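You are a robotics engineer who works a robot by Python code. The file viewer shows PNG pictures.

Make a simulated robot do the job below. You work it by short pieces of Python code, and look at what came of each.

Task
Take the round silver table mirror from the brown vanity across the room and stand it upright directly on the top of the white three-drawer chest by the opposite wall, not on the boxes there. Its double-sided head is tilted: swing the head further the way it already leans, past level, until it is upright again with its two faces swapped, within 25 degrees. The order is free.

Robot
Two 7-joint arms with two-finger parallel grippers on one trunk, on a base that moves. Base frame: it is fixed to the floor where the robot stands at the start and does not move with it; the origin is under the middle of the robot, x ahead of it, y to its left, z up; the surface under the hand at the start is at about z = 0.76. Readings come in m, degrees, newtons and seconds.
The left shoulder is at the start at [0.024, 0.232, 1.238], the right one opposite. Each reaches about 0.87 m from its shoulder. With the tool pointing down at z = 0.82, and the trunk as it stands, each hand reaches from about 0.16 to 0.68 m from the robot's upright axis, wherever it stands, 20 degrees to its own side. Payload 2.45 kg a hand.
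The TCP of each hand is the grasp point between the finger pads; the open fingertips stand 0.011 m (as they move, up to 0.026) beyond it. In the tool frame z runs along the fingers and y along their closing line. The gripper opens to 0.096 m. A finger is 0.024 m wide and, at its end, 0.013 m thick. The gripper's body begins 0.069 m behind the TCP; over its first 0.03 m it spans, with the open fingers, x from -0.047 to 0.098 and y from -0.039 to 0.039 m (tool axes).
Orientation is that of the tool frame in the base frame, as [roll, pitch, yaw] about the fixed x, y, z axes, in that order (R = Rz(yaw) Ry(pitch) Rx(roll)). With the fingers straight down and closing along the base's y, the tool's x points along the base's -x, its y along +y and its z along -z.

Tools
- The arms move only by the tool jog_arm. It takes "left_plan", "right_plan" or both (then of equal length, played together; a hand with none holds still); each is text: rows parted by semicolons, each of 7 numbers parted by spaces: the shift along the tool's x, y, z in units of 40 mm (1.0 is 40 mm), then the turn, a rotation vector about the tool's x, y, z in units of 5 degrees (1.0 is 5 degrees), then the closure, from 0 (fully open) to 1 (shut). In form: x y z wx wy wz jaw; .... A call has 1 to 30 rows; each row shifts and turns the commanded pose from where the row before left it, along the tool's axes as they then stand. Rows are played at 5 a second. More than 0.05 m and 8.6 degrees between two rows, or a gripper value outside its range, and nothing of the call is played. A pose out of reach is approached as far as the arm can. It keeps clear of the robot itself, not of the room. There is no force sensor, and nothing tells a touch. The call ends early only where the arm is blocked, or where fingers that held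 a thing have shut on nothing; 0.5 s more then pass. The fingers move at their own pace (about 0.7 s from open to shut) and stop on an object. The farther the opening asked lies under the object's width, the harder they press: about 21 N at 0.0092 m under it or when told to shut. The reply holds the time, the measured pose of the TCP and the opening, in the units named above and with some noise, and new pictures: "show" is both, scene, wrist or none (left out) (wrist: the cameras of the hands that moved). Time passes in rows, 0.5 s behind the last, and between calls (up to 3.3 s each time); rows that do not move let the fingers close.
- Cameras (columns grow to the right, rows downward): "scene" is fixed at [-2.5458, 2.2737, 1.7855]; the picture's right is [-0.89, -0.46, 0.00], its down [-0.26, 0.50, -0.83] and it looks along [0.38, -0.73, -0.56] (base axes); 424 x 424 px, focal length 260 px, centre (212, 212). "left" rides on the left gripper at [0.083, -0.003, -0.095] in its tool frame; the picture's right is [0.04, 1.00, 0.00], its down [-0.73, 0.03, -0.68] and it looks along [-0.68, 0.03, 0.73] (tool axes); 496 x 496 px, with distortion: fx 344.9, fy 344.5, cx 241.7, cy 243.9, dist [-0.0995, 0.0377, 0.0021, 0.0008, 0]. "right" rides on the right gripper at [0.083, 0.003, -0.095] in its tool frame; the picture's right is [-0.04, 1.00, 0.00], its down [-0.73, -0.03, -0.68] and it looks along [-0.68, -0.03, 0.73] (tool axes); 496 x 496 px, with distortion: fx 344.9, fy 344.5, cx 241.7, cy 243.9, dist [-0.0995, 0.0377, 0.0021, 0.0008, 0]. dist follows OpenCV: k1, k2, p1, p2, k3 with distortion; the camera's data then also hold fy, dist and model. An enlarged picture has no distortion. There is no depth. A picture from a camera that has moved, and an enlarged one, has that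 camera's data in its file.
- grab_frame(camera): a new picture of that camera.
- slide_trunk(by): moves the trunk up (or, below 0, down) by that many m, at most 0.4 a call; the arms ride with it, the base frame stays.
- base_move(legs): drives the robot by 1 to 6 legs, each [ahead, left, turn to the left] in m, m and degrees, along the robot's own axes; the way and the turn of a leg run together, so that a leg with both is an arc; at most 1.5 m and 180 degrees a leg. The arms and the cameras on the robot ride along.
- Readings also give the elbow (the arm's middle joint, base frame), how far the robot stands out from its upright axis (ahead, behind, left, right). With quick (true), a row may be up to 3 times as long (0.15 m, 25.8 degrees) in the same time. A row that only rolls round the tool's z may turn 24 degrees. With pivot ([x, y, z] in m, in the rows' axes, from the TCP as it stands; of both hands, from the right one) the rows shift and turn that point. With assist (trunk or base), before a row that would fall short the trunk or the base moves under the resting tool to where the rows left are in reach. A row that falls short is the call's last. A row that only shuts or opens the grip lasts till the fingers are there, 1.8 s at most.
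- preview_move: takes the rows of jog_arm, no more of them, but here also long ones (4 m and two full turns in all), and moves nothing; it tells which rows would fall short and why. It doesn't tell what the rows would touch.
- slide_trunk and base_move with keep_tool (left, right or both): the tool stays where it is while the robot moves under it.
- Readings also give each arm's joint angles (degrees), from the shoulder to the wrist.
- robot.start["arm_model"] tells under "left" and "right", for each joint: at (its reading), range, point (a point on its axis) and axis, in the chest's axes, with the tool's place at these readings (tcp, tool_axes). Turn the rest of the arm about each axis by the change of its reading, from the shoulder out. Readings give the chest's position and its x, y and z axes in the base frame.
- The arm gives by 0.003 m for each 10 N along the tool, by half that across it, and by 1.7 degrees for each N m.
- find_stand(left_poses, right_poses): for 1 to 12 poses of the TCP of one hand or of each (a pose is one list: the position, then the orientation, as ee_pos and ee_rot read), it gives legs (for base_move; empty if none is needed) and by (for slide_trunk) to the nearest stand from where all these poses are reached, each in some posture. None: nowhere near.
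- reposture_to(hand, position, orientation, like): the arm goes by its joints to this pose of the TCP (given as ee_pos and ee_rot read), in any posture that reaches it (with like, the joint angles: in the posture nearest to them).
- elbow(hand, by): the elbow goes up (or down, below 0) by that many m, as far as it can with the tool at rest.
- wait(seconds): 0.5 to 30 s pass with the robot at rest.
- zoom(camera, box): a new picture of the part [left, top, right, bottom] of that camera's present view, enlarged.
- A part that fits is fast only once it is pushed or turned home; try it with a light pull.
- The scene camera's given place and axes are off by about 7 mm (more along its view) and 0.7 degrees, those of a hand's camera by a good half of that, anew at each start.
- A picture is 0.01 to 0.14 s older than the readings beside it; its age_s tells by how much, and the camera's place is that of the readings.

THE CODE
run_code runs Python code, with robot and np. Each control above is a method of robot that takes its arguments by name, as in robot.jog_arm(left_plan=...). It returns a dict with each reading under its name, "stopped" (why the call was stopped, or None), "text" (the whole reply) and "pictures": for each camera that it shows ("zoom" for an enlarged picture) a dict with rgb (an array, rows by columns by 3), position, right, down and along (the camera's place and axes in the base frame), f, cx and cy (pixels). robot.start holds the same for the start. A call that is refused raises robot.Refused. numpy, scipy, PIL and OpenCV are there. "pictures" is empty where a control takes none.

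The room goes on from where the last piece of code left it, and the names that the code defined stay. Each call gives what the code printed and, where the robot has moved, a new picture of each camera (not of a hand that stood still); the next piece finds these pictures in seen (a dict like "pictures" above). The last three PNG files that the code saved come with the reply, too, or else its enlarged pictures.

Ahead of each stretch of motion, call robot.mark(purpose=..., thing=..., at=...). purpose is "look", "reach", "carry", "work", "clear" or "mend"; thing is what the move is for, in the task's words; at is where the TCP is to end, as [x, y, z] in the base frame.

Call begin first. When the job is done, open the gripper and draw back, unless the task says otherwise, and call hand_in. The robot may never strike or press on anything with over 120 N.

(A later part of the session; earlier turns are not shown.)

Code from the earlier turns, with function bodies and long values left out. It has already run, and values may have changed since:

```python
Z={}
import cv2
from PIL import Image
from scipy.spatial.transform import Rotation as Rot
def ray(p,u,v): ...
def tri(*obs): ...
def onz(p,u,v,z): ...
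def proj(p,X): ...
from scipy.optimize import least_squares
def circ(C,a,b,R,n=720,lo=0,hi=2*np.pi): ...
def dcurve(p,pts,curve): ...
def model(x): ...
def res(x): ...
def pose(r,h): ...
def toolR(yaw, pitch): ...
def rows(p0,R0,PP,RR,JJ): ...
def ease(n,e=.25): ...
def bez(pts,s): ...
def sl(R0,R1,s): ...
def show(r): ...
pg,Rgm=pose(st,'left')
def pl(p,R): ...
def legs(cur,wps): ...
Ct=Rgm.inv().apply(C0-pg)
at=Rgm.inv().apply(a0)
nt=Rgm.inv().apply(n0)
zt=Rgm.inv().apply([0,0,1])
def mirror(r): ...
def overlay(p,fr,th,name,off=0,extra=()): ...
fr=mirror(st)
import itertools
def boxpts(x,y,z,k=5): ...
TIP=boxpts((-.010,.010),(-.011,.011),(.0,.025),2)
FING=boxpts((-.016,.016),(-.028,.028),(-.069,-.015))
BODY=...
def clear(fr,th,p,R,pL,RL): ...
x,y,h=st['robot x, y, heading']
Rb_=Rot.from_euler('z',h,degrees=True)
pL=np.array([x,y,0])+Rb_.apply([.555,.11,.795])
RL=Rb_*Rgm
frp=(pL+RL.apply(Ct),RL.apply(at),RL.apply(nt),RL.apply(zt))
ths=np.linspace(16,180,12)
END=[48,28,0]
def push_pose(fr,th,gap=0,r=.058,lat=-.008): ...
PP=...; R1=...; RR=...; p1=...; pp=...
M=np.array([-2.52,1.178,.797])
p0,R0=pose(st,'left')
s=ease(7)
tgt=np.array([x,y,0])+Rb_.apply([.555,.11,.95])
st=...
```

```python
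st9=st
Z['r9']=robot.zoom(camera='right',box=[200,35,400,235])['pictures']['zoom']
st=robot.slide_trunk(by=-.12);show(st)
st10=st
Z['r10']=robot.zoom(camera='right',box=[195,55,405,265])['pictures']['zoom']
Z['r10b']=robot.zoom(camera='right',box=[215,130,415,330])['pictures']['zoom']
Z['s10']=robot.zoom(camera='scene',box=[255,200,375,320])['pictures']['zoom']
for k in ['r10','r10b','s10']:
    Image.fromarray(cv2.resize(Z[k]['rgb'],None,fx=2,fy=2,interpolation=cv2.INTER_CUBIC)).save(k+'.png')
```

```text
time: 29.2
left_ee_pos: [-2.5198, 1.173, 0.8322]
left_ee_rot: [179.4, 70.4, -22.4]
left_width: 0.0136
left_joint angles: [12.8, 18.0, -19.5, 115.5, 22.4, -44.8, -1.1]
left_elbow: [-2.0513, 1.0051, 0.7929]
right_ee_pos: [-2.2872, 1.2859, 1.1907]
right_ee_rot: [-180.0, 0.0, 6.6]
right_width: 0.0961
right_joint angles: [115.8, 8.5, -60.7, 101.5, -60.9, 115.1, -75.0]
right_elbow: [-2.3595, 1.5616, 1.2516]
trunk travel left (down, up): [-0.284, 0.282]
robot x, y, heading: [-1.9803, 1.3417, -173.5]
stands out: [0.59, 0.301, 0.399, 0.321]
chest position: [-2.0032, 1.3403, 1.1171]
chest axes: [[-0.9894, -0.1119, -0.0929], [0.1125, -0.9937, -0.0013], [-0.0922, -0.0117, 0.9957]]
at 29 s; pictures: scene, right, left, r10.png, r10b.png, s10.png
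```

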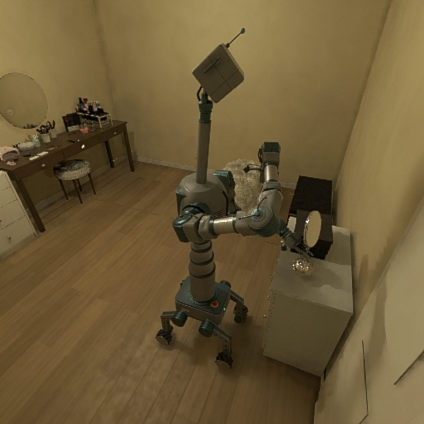

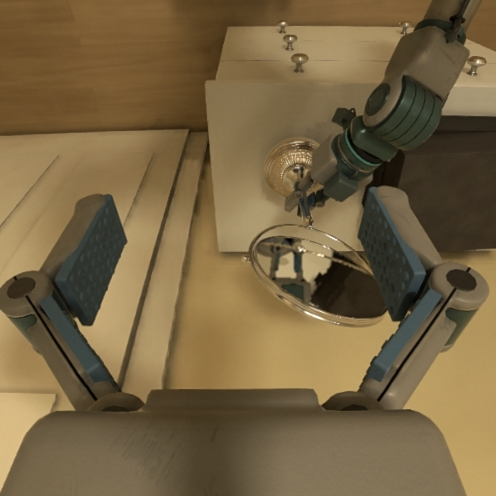

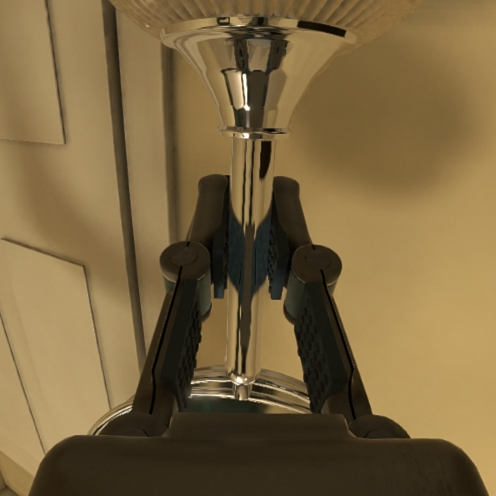

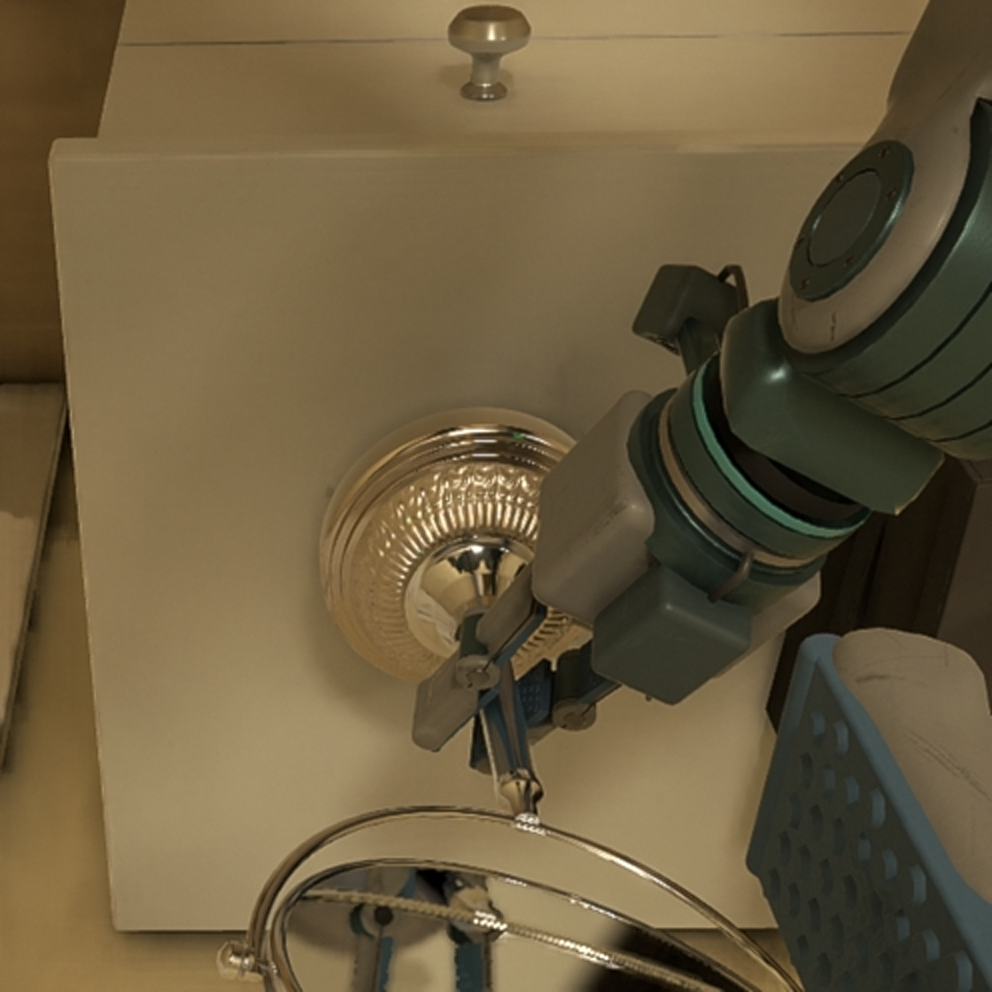

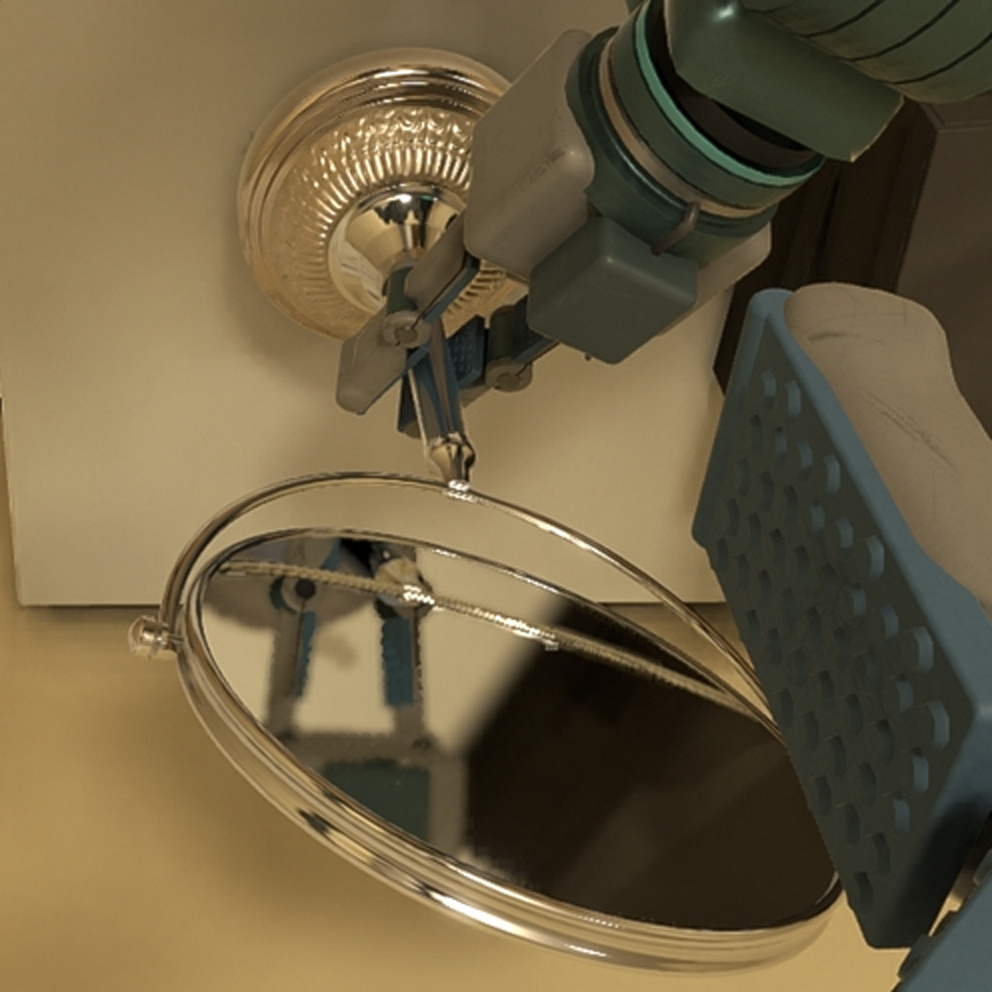

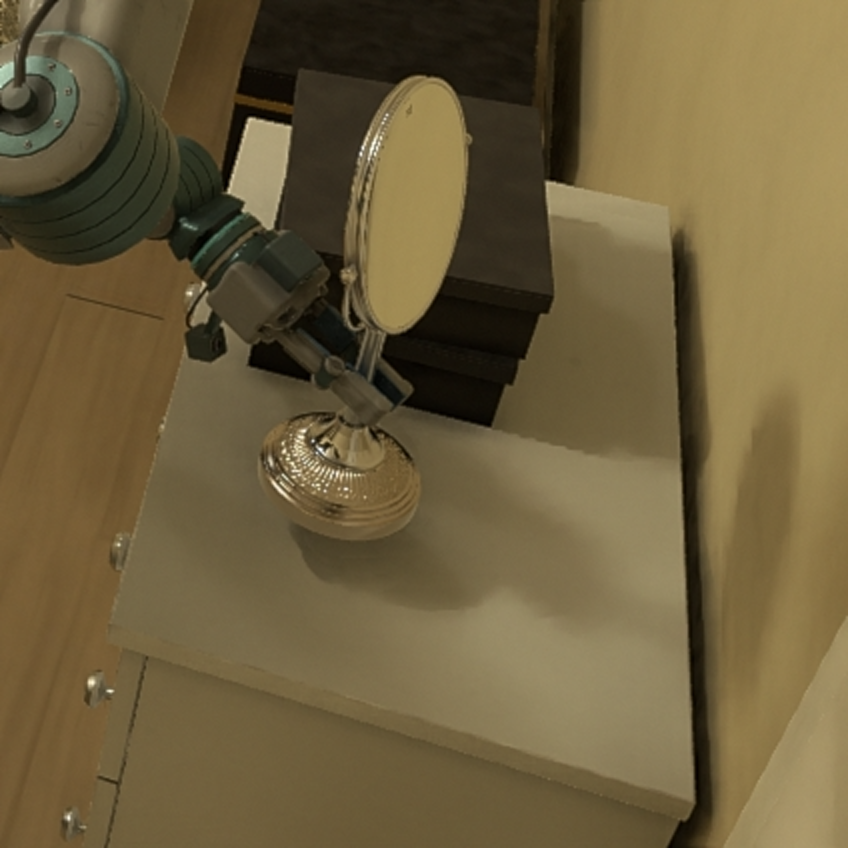

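```python
def adj(p,c):
    q=dict(p);A=np.stack([p['right'],p['down'],p['along']],1);B=A@Rot.from_rotvec(c[3:]).as_matrix()
    q['position']=np.array(p['position'])+A@c[:3];q['right'],q['down'],q['along']=B.T;return q
fr10=mirror(st10);fr8=fr
def build(x,f):
    C,a,n,ez=f;Rz=Rot.from_rotvec(x[3]*ez)
    return C+x[0]*n+x[1]*a+x[2]*ez,Rz.apply(a),Rz.apply(n),ez
H=lambda l:np.array(l,float)/2
def res2(x):
    cs,cr=x[:6],x[6:12];m=x[12:16];th,Rg_,Ry,K,t,hb,Rb,zc=x[16:24];xy=x[24:].reshape(-1,2)
    s10,s8=adj(Z['s10'],cs),adj(Z['s8'],cs);r10,r10b,r7=[adj(Z[k],cr) for k in('r10','r10b','r7')]
    C,a,n,ez=build(m,fr10);up=np.cos(th)*ez+np.sin(th)*n;nf=np.cos(th)*n-np.sin(th)*ez
    r=[cs[:3]/.008,cs[3:]/.01,cr[:3]/.004,cr[3:]/.006,m[:2]/.002]
    Bc=circ(C-hb*ez,a,n,Rb,180)
    r+=[dcurve(r10,H([(470,407),(410,422),(360,460),(328,517),(540,418)]),Bc),dcurve(s10,H([(360,540),(320,533),(285,514),(395,533),(414,516),(265,489)]),Bc)]
    r+=[dcurve(r10b,H([(197,600),(235,552),(320,535),(420,546),(560,593),(680,660),(760,725),(215,665),(280,745),(380,820),(500,881),(620,918),(720,930),(800,914)]),circ(C+t*nf,a,up,Rg_,360))]
    r+=[dcurve(s10,H([(430,80),(455,102),(465,160),(457,230),(428,300),(392,331),(368,300),(364,230),(378,160),(402,102)]),circ(C-t*nf,a,up,Rg_,360))]
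    r+=[dcurve(r10b,H([(170,595),(210,530),(290,487),(370,478),(460,490),(570,535),(680,615)]),circ(C,a,-ez,Ry,180,0,np.pi))]
    r+=[proj(r10b,C-K*a)[0]-H((146,638)),proj(s10,C-K*a)[0]-H((347,276)),proj(s10,C+K*a)[0]-H((467,140)),proj(r10b,C-Ry*ez)[0]-H((460,490))]
    C8,a8,_,_=build(m,fr8);r+=[(proj(s8,C8+K*a8)[0]-H((662,268)))/2,(proj(s8,C8-K*a8)[0]-H((471,394)))/2]
    X=np.c_[xy,np.full(len(xy),zc)]
    r+=[(proj(s10,X)-H([(109,624),(695,803),(249,366),(491,427)])).ravel(),(proj(r7,X)-H([(111,226),(163,862),(860,316),(787,658)])).ravel()/2,(proj(r10,X[[0,1,3]])-H([(50,161),(114,930),(766,708)])).ravel()]
    return np.concatenate(r)
x0=np.r_[np.zeros(16),.28,.085,.095,.102,.005,.278,.06,.69,-2.396,1.339,-2.789,1.304,-2.421,1.021,-2.616,1.003]
s2=least_squares(res2,x0,x_scale=.01);X2=s2.x
print(X2[:12],X2[12:16],X2[16:24],X2[24:],np.sqrt(np.mean(s2.fun**2)))
f=build(X2[12:16],fr10);print('gap',f[0][2]-X2[21]-X2[23],'tilt',np.degrees(X2[16]),'base below tcp',st10['left_ee_pos'][2]-(f[0][2]-X2[21]))
cov=np.linalg.inv(s2.jac.T@s2.jac);g=np.zeros(len(X2));g[14]=1;g[21]=-1;g[23]=-1;print('sd',np.sqrt(g@cov@g))
overlay(adj(Z['s10'],X2[:6]),f,np.degrees(X2[16]),'o1.png');overlay(adj(Z['r10b'],X2[6:12]),f,np.degrees(X2[16]),'o2.png')
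```

```text
[ 0.0021  0.0054 -0.0047 -0.0051 -0.0036  0.0064 -0.0012 -0.0015 -0.0021
 -0.0002 -0.0024 -0.0097] [ 0.      0.0008 -0.0067 -0.0014] [0.2676 0.0865 0.0936 0.099  0.0055 0.271  0.0589 0.6773] [-2.4001  1.3458 -2.7957  1.3095 -2.4236  1.023  -2.6216  1.0031] 0.6517310233517528
gap 0.04583589611736982 tilt 15.332428901906223 base below tcp 0.10901934979322947
sd 0.0021885836204638995
at 29 s; pictures: o1.png, o2.png
```

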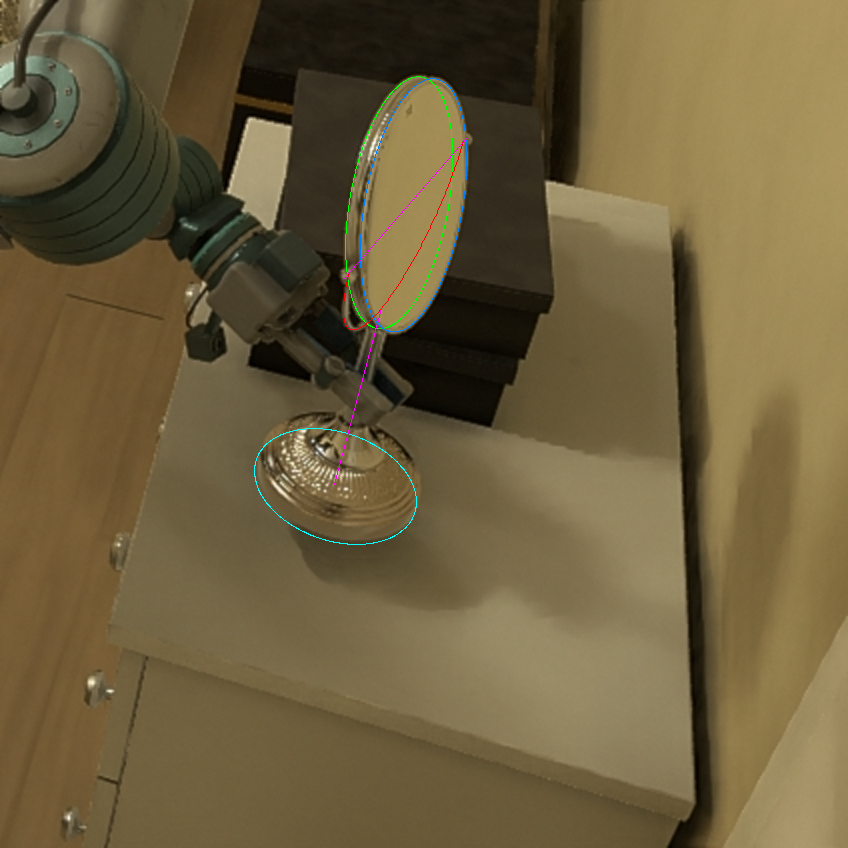

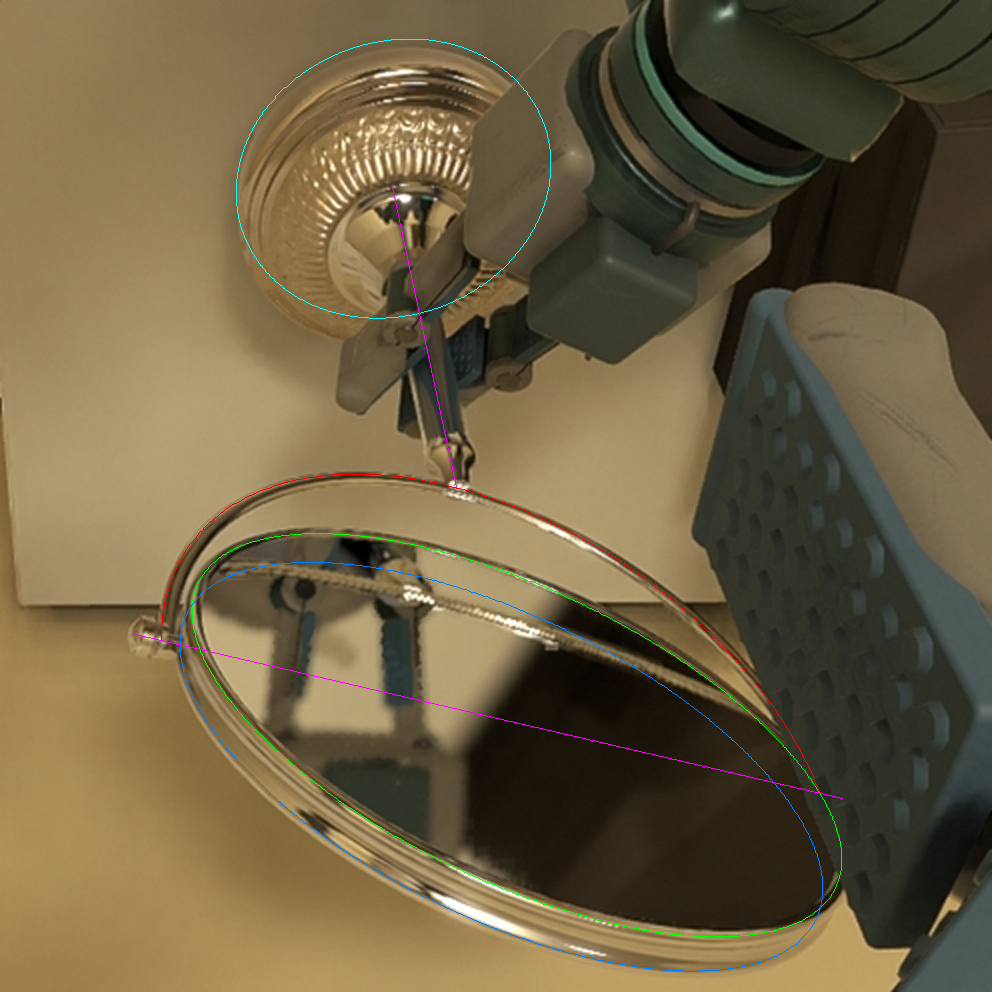

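```python
cs,cr=X2[:6],X2[6:12]
p0,R0=pose(st,'left')
Rup=Rot.from_euler('z',186.3,degrees=True)*Rgm
dz=np.array([.004,.012,.021,.029,.035,.039,.042,.044,.046])
PP=[p0-[0,0,d] for d in dz]
st=robot.jog_arm(left_plan=rows(p0,R0,PP,sl(R0,Rup,dz/.04),[1]*9),show='both');show(st);print(PP[-1],Rup.as_euler('xyz',degrees=True))
Z['s11']=robot.zoom(camera='scene',box=[275,245,325,295])['pictures']['zoom']
Z['r11']=robot.zoom(camera='right',box=[245,110,345,210])['pictures']['zoom']
```

```text
rows 9 max step [0.009 0.054]
time: 31.3
left_ee_pos: [-2.5196, 1.1733, 0.7856]
left_ee_rot: [179.7, 70.4, -22.1]
left_width: 0.0136
left_joint angles: [10.6, 18.2, -20.9, 109.7, 22.9, -36.9, -3.2]
left_elbow: [-2.0391, 1.006, 0.7908]
right_ee_pos: [-2.2887, 1.2866, 1.1888]
right_ee_rot: [-180.0, -0.1, 6.6]
right_width: 0.0961
right_joint angles: [115.7, 8.5, -60.8, 101.5, -61.0, 115.1, -75.1]
right_elbow: [-2.3604, 1.56, 1.2517]
left joints allow a turn about the tool's z of: [310.0, -110.0]
trunk travel left (down, up): [-0.284, 0.282]
robot x, y, heading: [-1.9803, 1.3417, -173.5]
stands out: [0.591, 0.301, 0.4, 0.321]
chest position: [-2.0033, 1.3405, 1.117]
chest axes: [[-0.9893, -0.1119, -0.0931], [0.1125, -0.9937, -0.0012], [-0.0924, -0.0116, 0.9957]]
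[-2.5198  1.173   0.7862] [179.7  70.2 -22.2]
at 31 s; pictures: scene, left, 067_zoom.png, 068_zoom.png
```

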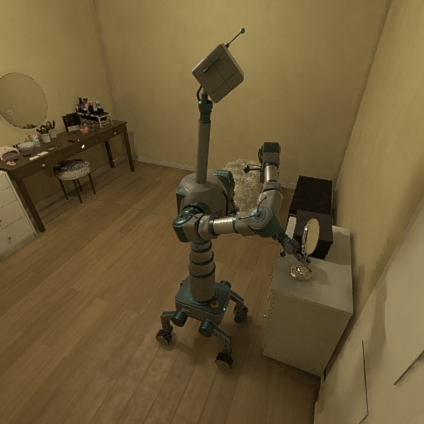

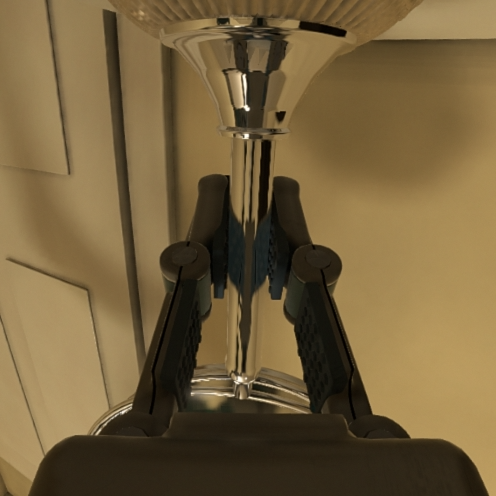

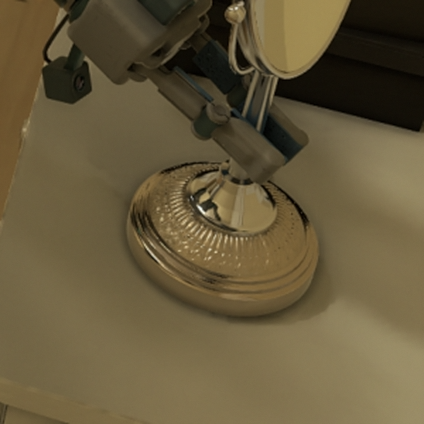

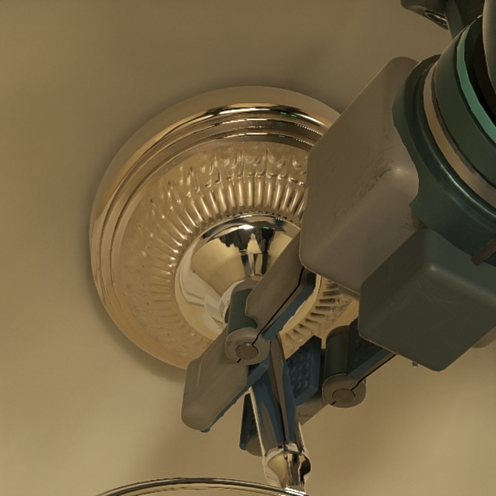

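```python
L11=st['pictures']['left'];st11=st
def shift(a,b,box):
    g=lambda p:cv2.GaussianBlur(cv2.cvtColor(p['rgb'],cv2.COLOR_RGB2GRAY).astype(np.float32),(0,0),1)[box[1]:box[3],box[0]:box[2]]
    return cv2.findTransformECC(g(a),g(b),np.eye(2,3,dtype=np.float32),cv2.MOTION_TRANSLATION)[1][:,2]
p0,R0=pose(st,'left')
st=robot.jog_arm(left_plan=rows(p0,R0,[p0-[0,0,.0015],p0-[0,0,.003]],[R0]*2,[1]*2),show='wrist');print(st['left_ee_pos'],st['left_ee_rot'],st['left_width'])
Z['s12']=robot.zoom(camera='scene',box=[275,245,325,295])['pictures']['zoom']
print('collar in hand',shift(L11,st['pictures']['left'],(210,115,300,150)),'yoke',shift(L11,st['pictures']['left'],(200,360,300,405)))
print('base in scene',shift(Z['s11'],Z['s12'],(120,230,330,325)),'camera in scene',shift(Z['s11'],Z['s12'],(35,50,100,110)),'expected free',(proj(Z['s12'],[-2.52,1.173,.677])-proj(Z['s12'],[-2.52,1.173,.68])))
```

```text
rows 2 max step [0.002 0.   ]
[-2.5195, 1.1733, 0.7856] [179.7, 70.5, -22.2] 0.0136
collar in hand [-0.0766 -0.0246] yoke [ 0.1419 -0.353 ]
base in scene [-0.3973 -0.0044] camera in scene [-0.2108  0.3718] expected free [[-0.8775  3.1536]]
at 32 s; pictures: scene, 071_zoom.png
```

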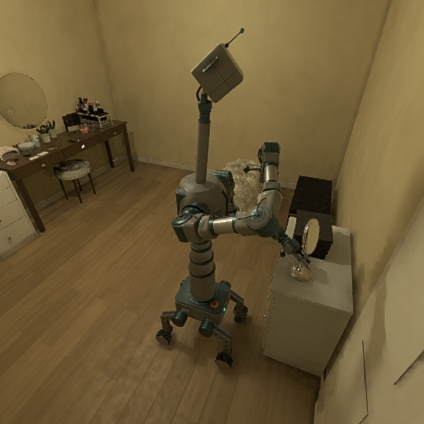

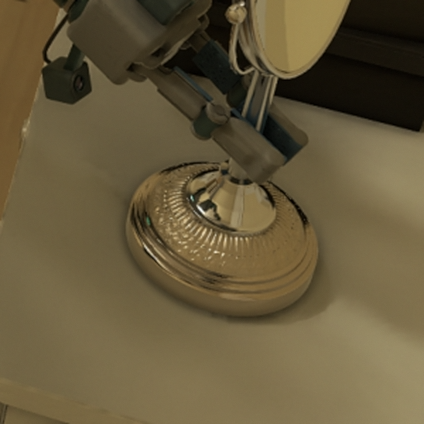

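```python
F=build(X2[12:16],mirror(st));print(F)
f10=build(X2[12:16],fr10);p10,R10=pose(st10,'left')
corn=p10+R10.apply([[-.047,-.02,-.069],[-.047,.02,-.069],[-.047,.02,-.11],[-.047,-.02,-.11],[-.047,-.02,-.069]])
sw=circ(f10[0],f10[2],f10[3],.090)
overlay(adj(Z['s10'],cs),f10,15.3,'o1.png',extra=[(corn,(255,255,0)),(sw,(255,255,255))])
overlay(adj(Z['r10b'],cr),f10,15.3,'o2.png',extra=[(corn,(255,255,0)),(sw,(255,255,255))])
print(np.linalg.norm(corn-f10[0],axis=1))
pL,RL=pose(st,'left')
p0,R0=pose(st,'right');p1,R1=push_pose(F,15.3,gap=.015)
s=ease(13)
PP=bez([p0,p1+[0,0,.15]+.06*F[2],p1+[0,0,.15]-.02*F[2]-.02*F[1],p1],s);RR=sl(R0,R1,s/.85)
for p,R in zip(PP,RR):
    d=p+R.apply([0,0,.026])-F[0];print(np.round([d@F[2],d@F[1],d@F[3]],3),clear(F,15.3,p,R,pL,RL))
planA=rows(p0,R0,PP,RR,np.clip(s*1.6,0,1))
ths=np.linspace(16,180,16);pp=[push_pose(F,t) for t in ths]
print(np.min([clear(F,t,*q,pL,RL) for t,q in zip(ths,pp)],0))
print(robot.preview_move(right_plan=planA+'; '+rows(p1,R1,[q[0] for q in pp],[q[1] for q in pp],[1]*16))['text'])
```

```text
(array([-2.519 ,  1.1717,  0.9476]), array([-0.2298, -0.9732, -0.0008]), array([ 0.9732, -0.2298, -0.0052]), array([ 0.0048, -0.002 ,  1.    ]))
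[0.1084 0.1078 0.1202 0.1208 0.1084]
[ 0.189 -0.156  0.216] [0.252 0.273 0.058 0.286]
[ 0.166 -0.135  0.215] [0.231 0.258 0.058 0.28 ]
[ 0.132 -0.106  0.213] [0.205 0.241 0.058 0.276]
[ 0.096 -0.079  0.209] [0.183 0.227 0.058 0.277]
[ 0.064 -0.058  0.204] [0.166 0.216 0.058 0.279]
[ 0.037 -0.043  0.196] [0.152 0.206 0.058 0.277]
[ 0.015 -0.032  0.185] [0.138 0.192 0.058 0.272]
[-0.001 -0.024  0.169] [0.119 0.173 0.058 0.261]
[-0.012 -0.018  0.147] [0.097 0.149 0.058 0.244]
[-0.018 -0.013  0.119] [0.07  0.119 0.058 0.218]
[-0.018 -0.01   0.09 ] [0.044 0.091 0.058 0.191]
[-0.017 -0.007  0.069] [0.026 0.071 0.058 0.171]
[-0.015 -0.006  0.061] [0.019 0.063 0.058 0.162]
rows 13 max step [0.045 2.974]
[0.007 0.029 0.015 0.03 ]
rows 16 max step [0.016 4.742]
every row is in reach
at 32 s; pictures: scene, o1.png, o2.png
```

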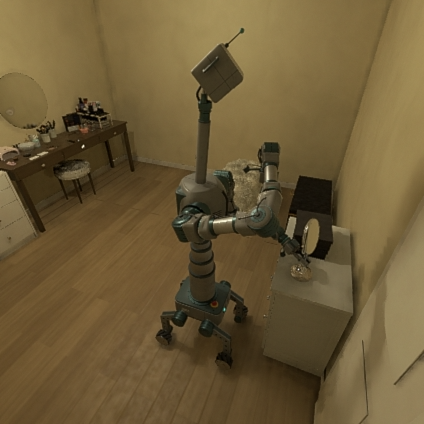

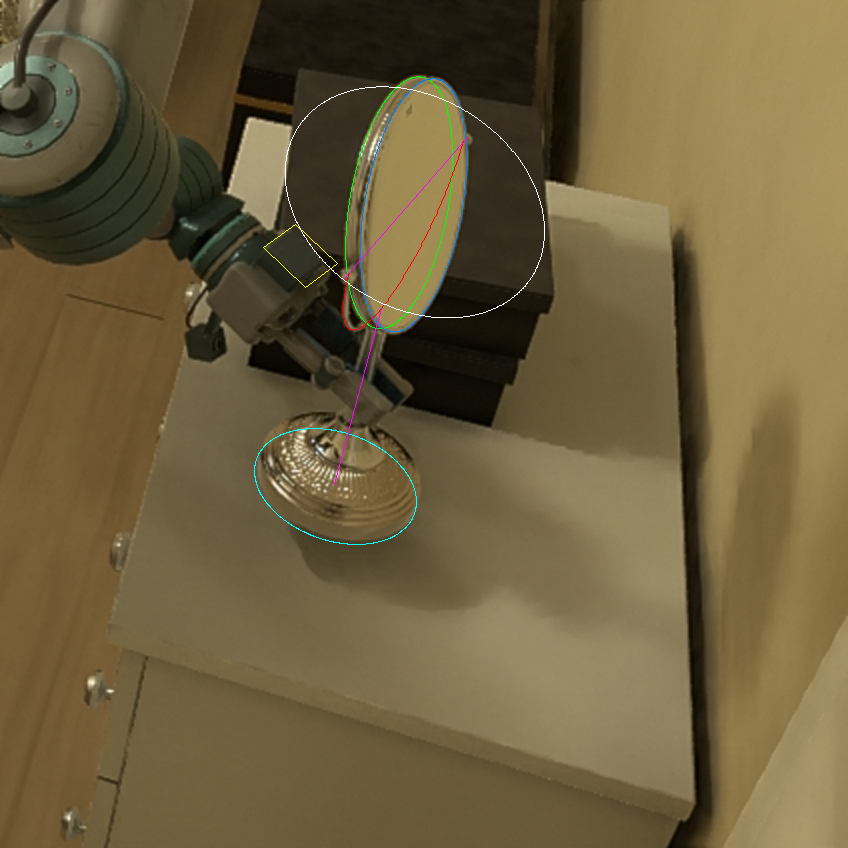

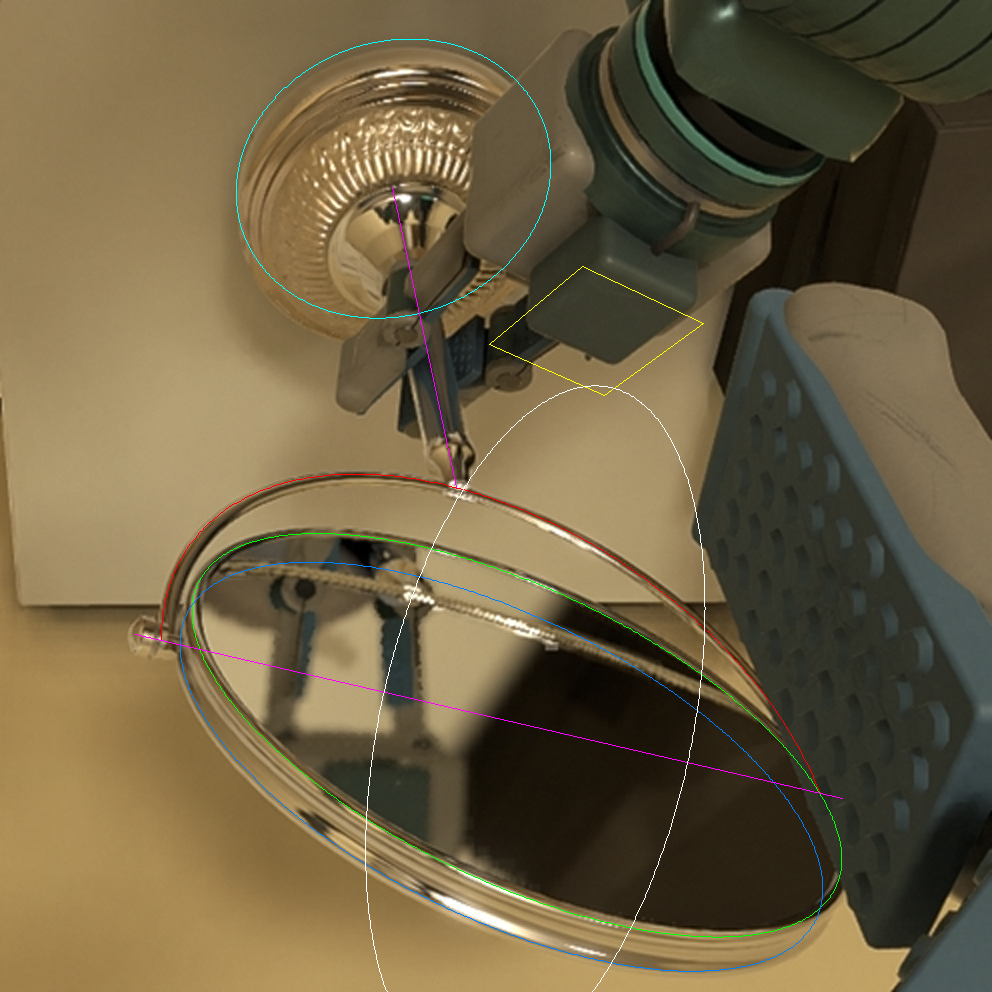

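```python
robot.mark(purpose='reach',thing='double-sided head of the mirror',at=p1.tolist())
st=robot.jog_arm(right_plan=planA,show='both');show(st);print(p1)
Z['s13']=robot.zoom(camera='scene',box=[255,175,375,295])['pictures']['zoom']
```

```text
time: 35.5
left_ee_pos: [-2.5196, 1.1733, 0.7856]
left_ee_rot: [180.0, 70.1, -22.1]
left_width: 0.0136
left_joint angles: [10.8, 18.4, -21.0, 109.6, 23.2, -37.1, -3.2]
left_elbow: [-2.0415, 1.0057, 0.7931]
right_ee_pos: [-2.5305, 1.1929, 1.0341]
right_ee_rot: [155.6, 6.3, 0.5]
right_width: 0.0
right_joint angles: [103.5, 11.1, -83.9, 76.4, -82.0, 74.2, -109.2]
right_elbow: [-2.3856, 1.5682, 1.1688]
right joints allow a turn about the tool's z of: [290.0, -60.0]
trunk travel left (down, up): [-0.284, 0.282]
robot x, y, heading: [-1.9802, 1.3417, -173.5]
stands out: [0.6, 0.301, 0.401, 0.337]
chest position: [-2.0025, 1.341, 1.1178]
chest axes: [[-0.9894, -0.1119, -0.0928], [0.1125, -0.9937, -0.0007], [-0.0921, -0.0112, 0.9957]]
[-2.5298  1.192   1.032 ]
at 36 s; pictures: scene, right, 076_zoom.png
```

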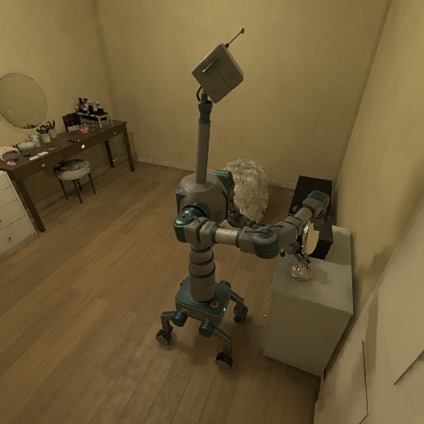

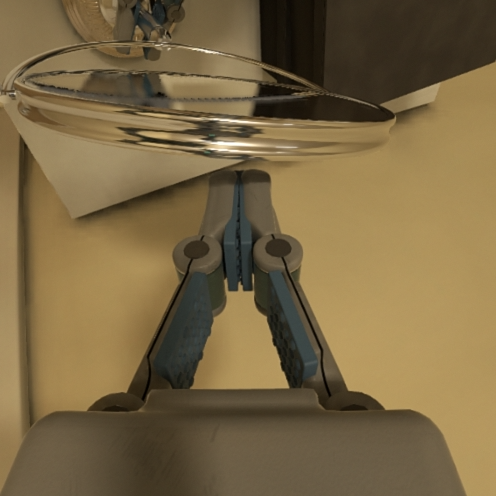

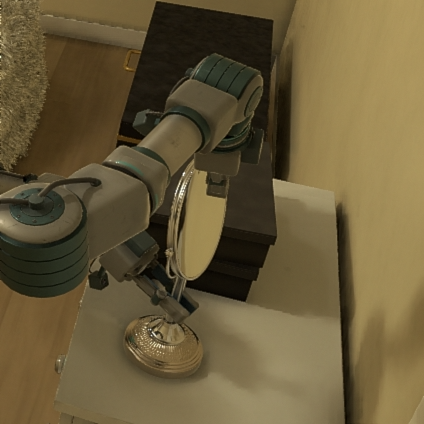

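```python
robot.mark(purpose='work',thing='double-sided head of the mirror',at=push_pose(F,180)[0].tolist())
ths=[15.3,15.3,19,25,32,39,46,53,60,67,74,81,87,92];gaps=[.008,.002]+[0]*12
pp=[push_pose(F,t,gap=g) for t,g in zip(ths,gaps)]
st=robot.jog_arm(right_plan=rows(p1,R1,[q[0] for q in pp],[q[1] for q in pp],[1]*len(pp)),show='both');show(st);print(pp[-1][0],pp[-1][1].as_euler('xyz',degrees=True))
Z['s14']=robot.zoom(camera='scene',box=[255,175,375,295])['pictures']['zoom']
overlay(adj(Z['s14'],cs),F,92,'o1.png');overlay(adj(st['pictures']['right'],cr),F,92,'o2.png')
Image.fromarray(robot.grab_frame(camera='left')['pictures']['left']['rgb']).save('o3.png')
```

```text
rows 14 max step [0.009 3.036]
time: 38.8
left_ee_pos: [-2.5196, 1.1733, 0.7856]
left_ee_rot: [180.0, 70.2, -22.1]
left_width: 0.0136
left_joint angles: [10.8, 18.4, -21.0, 109.4, 23.3, -36.9, -3.3]
left_elbow: [-2.0415, 1.0057, 0.7931]
right_ee_pos: [-2.45, 1.175, 0.9795]
right_ee_rot: [169.2, 33.5, 19.0]
right_width: 0.0
right_joint angles: [108.5, 10.3, -97.8, 105.7, -112.0, 67.1, -92.8]
right_elbow: [-2.3784, 1.5674, 1.1911]
right joints allow a turn about the tool's z of: [310.0, -80.0]
trunk travel left (down, up): [-0.284, 0.282]
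robot x, y, heading: [-1.9802, 1.3417, -173.5]
stands out: [0.591, 0.301, 0.401, 0.322]
chest position: [-2.002, 1.3409, 1.1184]
chest axes: [[-0.9895, -0.1119, -0.0919], [0.1125, -0.9937, -0.0009], [-0.0913, -0.0112, 0.9958]]
[-2.4502  1.1738  0.978 ] [169.2128  33.6298  18.9764]
at 39 s; pictures: scene, right, o1.png, o2.png, o3.png
```

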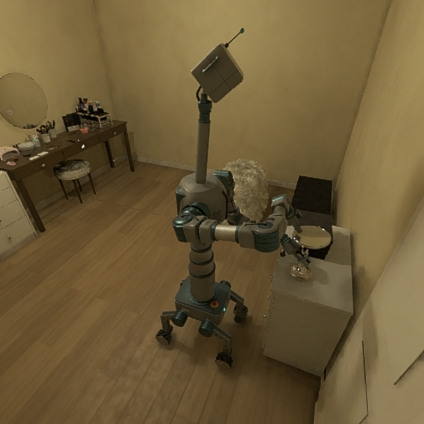

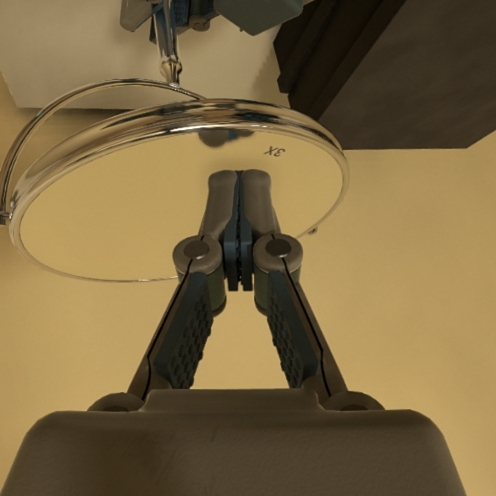

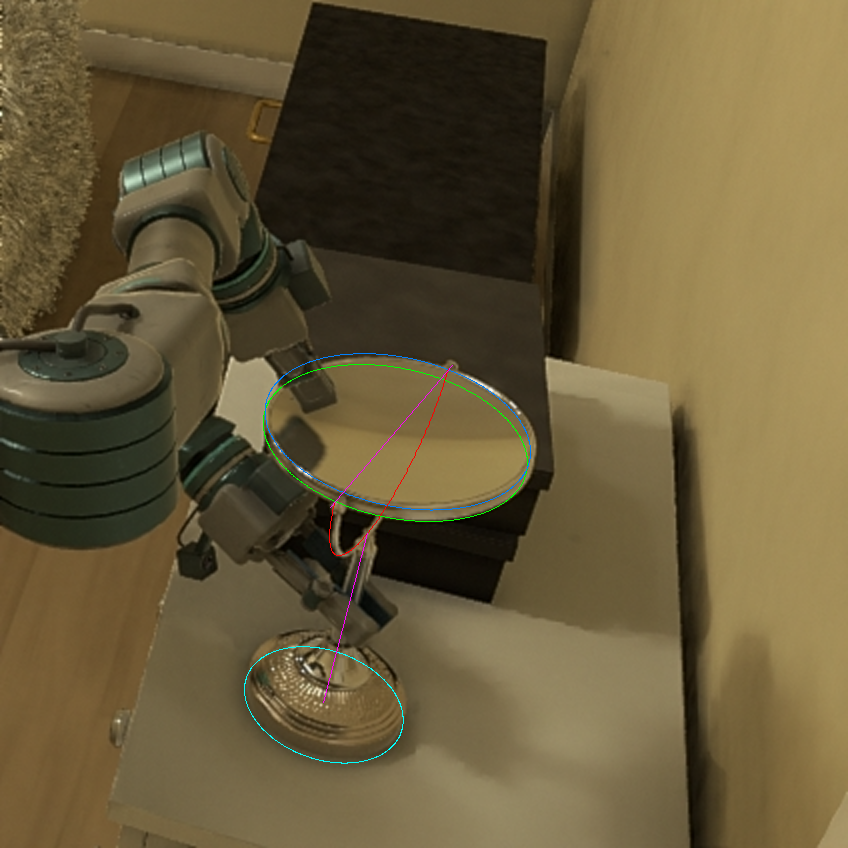

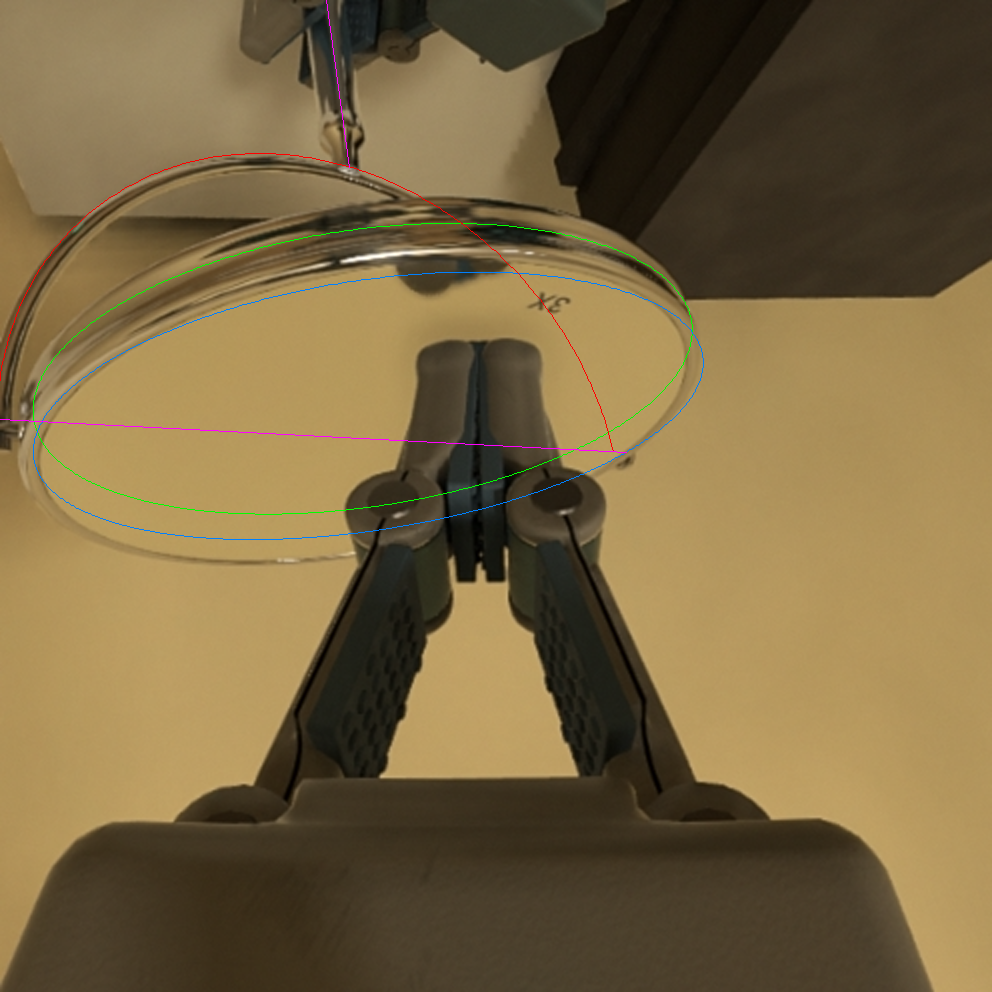

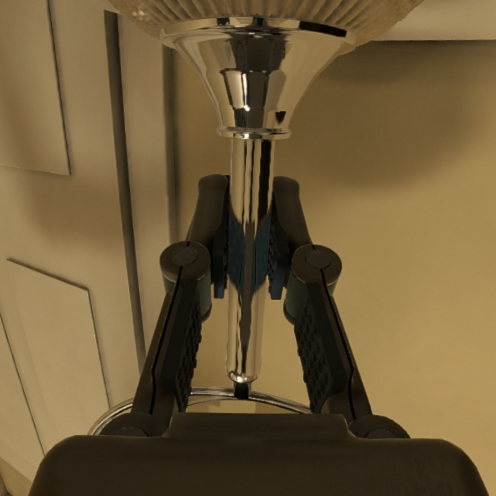

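```python
pc,Rc=pp[-1]
ths=[96,102,109,116,123,130,137,144,151,158,164,169,173,176]
pp=[push_pose(F,t) for t in ths]
st=robot.jog_arm(right_plan=rows(pc,Rc,[q[0] for q in pp],[q[1] for q in pp],[1]*len(pp)),show='both');show(st);print(pp[-1][0],pp[-1][1].as_euler('xyz',degrees=True))
Z['s15']=robot.zoom(camera='scene',box=[255,185,365,295])['pictures']['zoom']
overlay(adj(Z['s15'],cs),F,180,'o1.png');overlay(adj(st['pictures']['right'],cr),F,180,'o2.png')
Image.fromarray(robot.grab_frame(camera='left')['pictures']['left']['rgb']).save('o3.png')
```

```text
rows 14 max step [0.008 3.036]
time: 41.9
left_ee_pos: [-2.5196, 1.1733, 0.7856]
left_ee_rot: [180.0, 70.2, -22.1]
left_width: 0.0136
left_joint angles: [10.9, 18.4, -21.0, 109.5, 23.3, -37.0, -3.3]
left_elbow: [-2.0415, 1.0057, 0.7931]
right_ee_pos: [-2.4807, 1.1869, 0.9046]
right_ee_rot: [-153.1, 53.0, 61.1]
right_width: 0.0
right_joint angles: [104.9, 7.2, -116.7, 111.5, -153.8, 68.0, -89.9]
right_elbow: [-2.3865, 1.5495, 1.1619]
right joints allow a turn about the tool's z of: [290.0, -130.0]
trunk travel left (down, up): [-0.284, 0.282]
robot x, y, heading: [-1.9802, 1.3417, -173.5]
stands out: [0.591, 0.301, 0.401, 0.32]
chest position: [-2.002, 1.3409, 1.1184]
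chest axes: [[-0.9895, -0.1119, -0.0919], [0.1125, -0.9937, -0.0009], [-0.0913, -0.0113, 0.9958]]
[-2.4814  1.1839  0.9025] [-152.9556   53.3258   61.1608]
at 42 s; pictures: scene, right, o1.png, o2.png, o3.png
```

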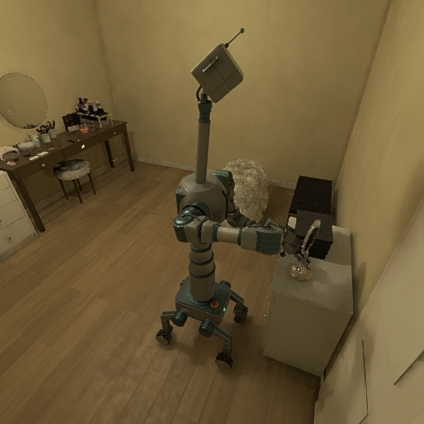

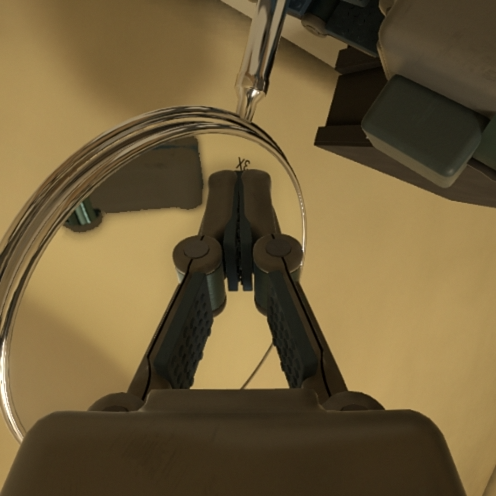

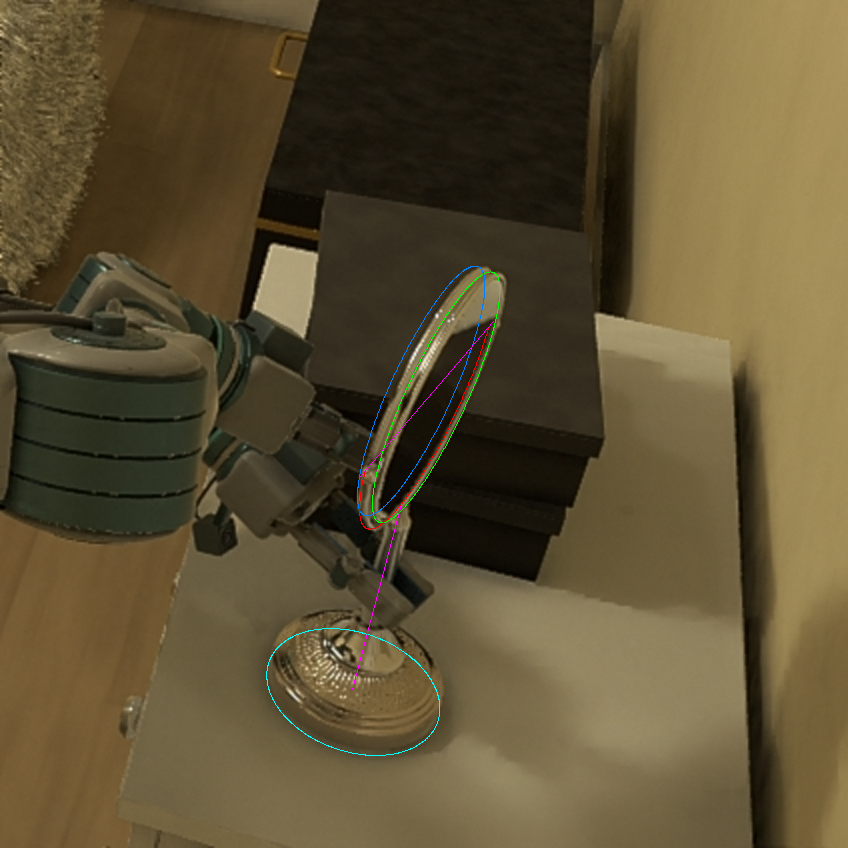

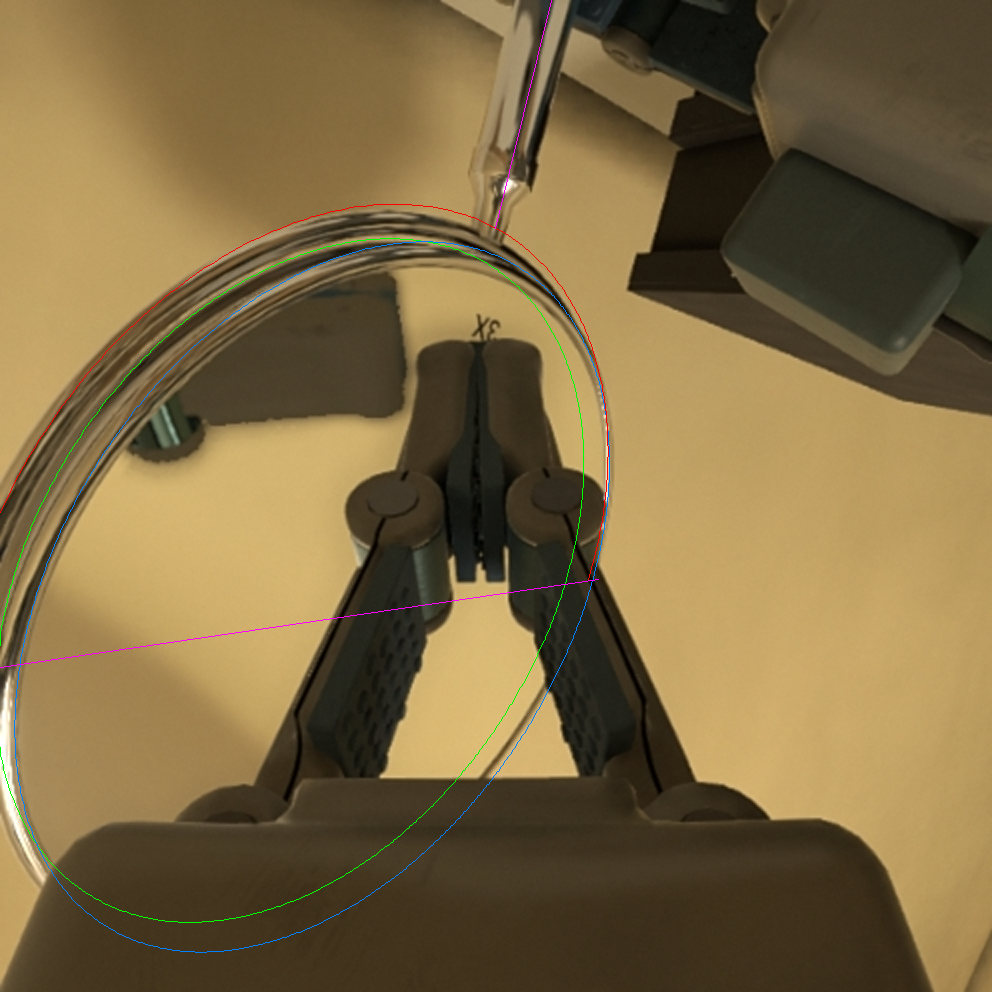

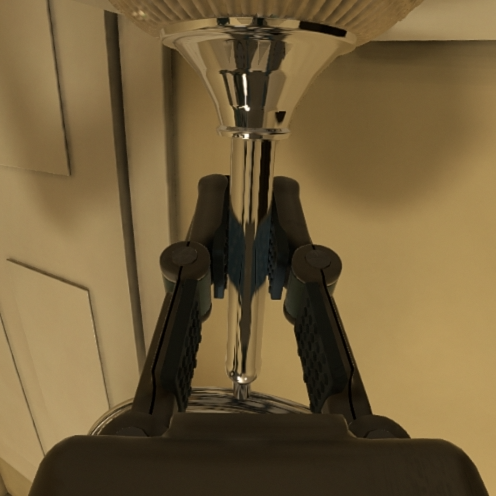

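```python
pr,Rr=pose(st,'right');pl_,Rl=pose(st,'left')
Rb_=Rot.from_euler('z',st['robot x, y, heading'][2],degrees=True)
er=pr+Rb_.apply([-.10,-.12,.07]);el=pl_-.125*Rl.apply([0,0,1])
N=12
sr=np.r_[ease(9),[1]*3];sl_=np.r_[[0]*4,ease(8)]
PR=bez([pr,pr-.07*Rr.apply([0,0,1]),er],sr);PL=bez([pl_,el],sl_)
JR=np.clip(1-(sr-.3)/.6,0,1);JL=np.r_[[.4]*4,.4*np.clip(1-(ease(8)-.3)/.6,0,1)]
rp=rows(pr,Rr,PR,[Rr]*N,JR);lp=rows(pl_,Rl,PL,[Rl]*N,JL)
print(np.min([clear(F,180,a_,Rr,b_,Rl) for a_,b_ in zip(PR,PL)],0))
pv=robot.preview_move(right_plan=rp,left_plan=lp)['text'];print(pv)
if pv.startswith('every row'):
    robot.mark(purpose='clear',thing='round silver table mirror',at=el.tolist())
    st=robot.jog_arm(right_plan=rp,left_plan=lp,show='both');show(st)
    Z['s16']=robot.zoom(camera='scene',box=[265,205,355,295])['pictures']['zoom']
    Image.fromarray(cv2.resize(Z['s16']['rgb'],None,fx=2,fy=2,interpolation=cv2.INTER_CUBIC)).save('o1.png')
    overlay(adj(st['pictures']['right'],cr),F,180,'o2.png')
    Z['s17']=robot.zoom(camera='scene',box=[0,100,170,270])['pictures']['zoom']
    Image.fromarray(np.hstack([Z['s3']['rgb'],Z['s17']['rgb']])).resize((1696,848),Image.LANCZOS).save('o3.png')
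```

```text
rows 12 max step [0.029 0.   ]
rows 12 max step [0.02 0.  ]
[0.016 0.034 0.037 0.035]
every row is in reach
time: 44.7
left_ee_pos: [-2.4463, 1.146, 0.81]
left_ee_rot: [179.9, 70.1, -22.2]
left_width: 0.0808
left_joint angles: [-0.5, 25.3, -15.7, 124.9, 24.3, -39.8, -0.4]
left_elbow: [-1.9761, 0.9731, 0.7975]
right_ee_pos: [-2.396, 1.3136, 0.9737]
right_ee_rot: [-153.0, 53.1, 61.1]
right_width: 0.0958
right_joint angles: [116.8, 25.8, -116.1, 144.2, -151.1, 78.6, -86.2]
right_elbow: [-2.3584, 1.6614, 1.2193]
right hand out of reach, approached as far as the arm can: row 9 (row 9: joint 4 at its end (1 is at the shoulder); short by 0.004 m and 0.0 degrees)
left joints allow a turn about the tool's z of: [300.0, -120.0]
right joints allow a turn about the tool's z of: [310.0, -140.0]
trunk travel left (down, up): [-0.284, 0.282]
robot x, y, heading: [-1.9801, 1.3417, -173.5]
stands out: [0.53, 0.301, 0.444, 0.434]
chest position: [-2.0011, 1.342, 1.117]
chest axes: [[-0.9894, -0.1119, -0.0928], [0.1125, -0.9937, -0.0006], [-0.0921, -0.011, 0.9957]]
at 45 s; pictures: scene, right, left, o1.png, o2.png, o3.png
```

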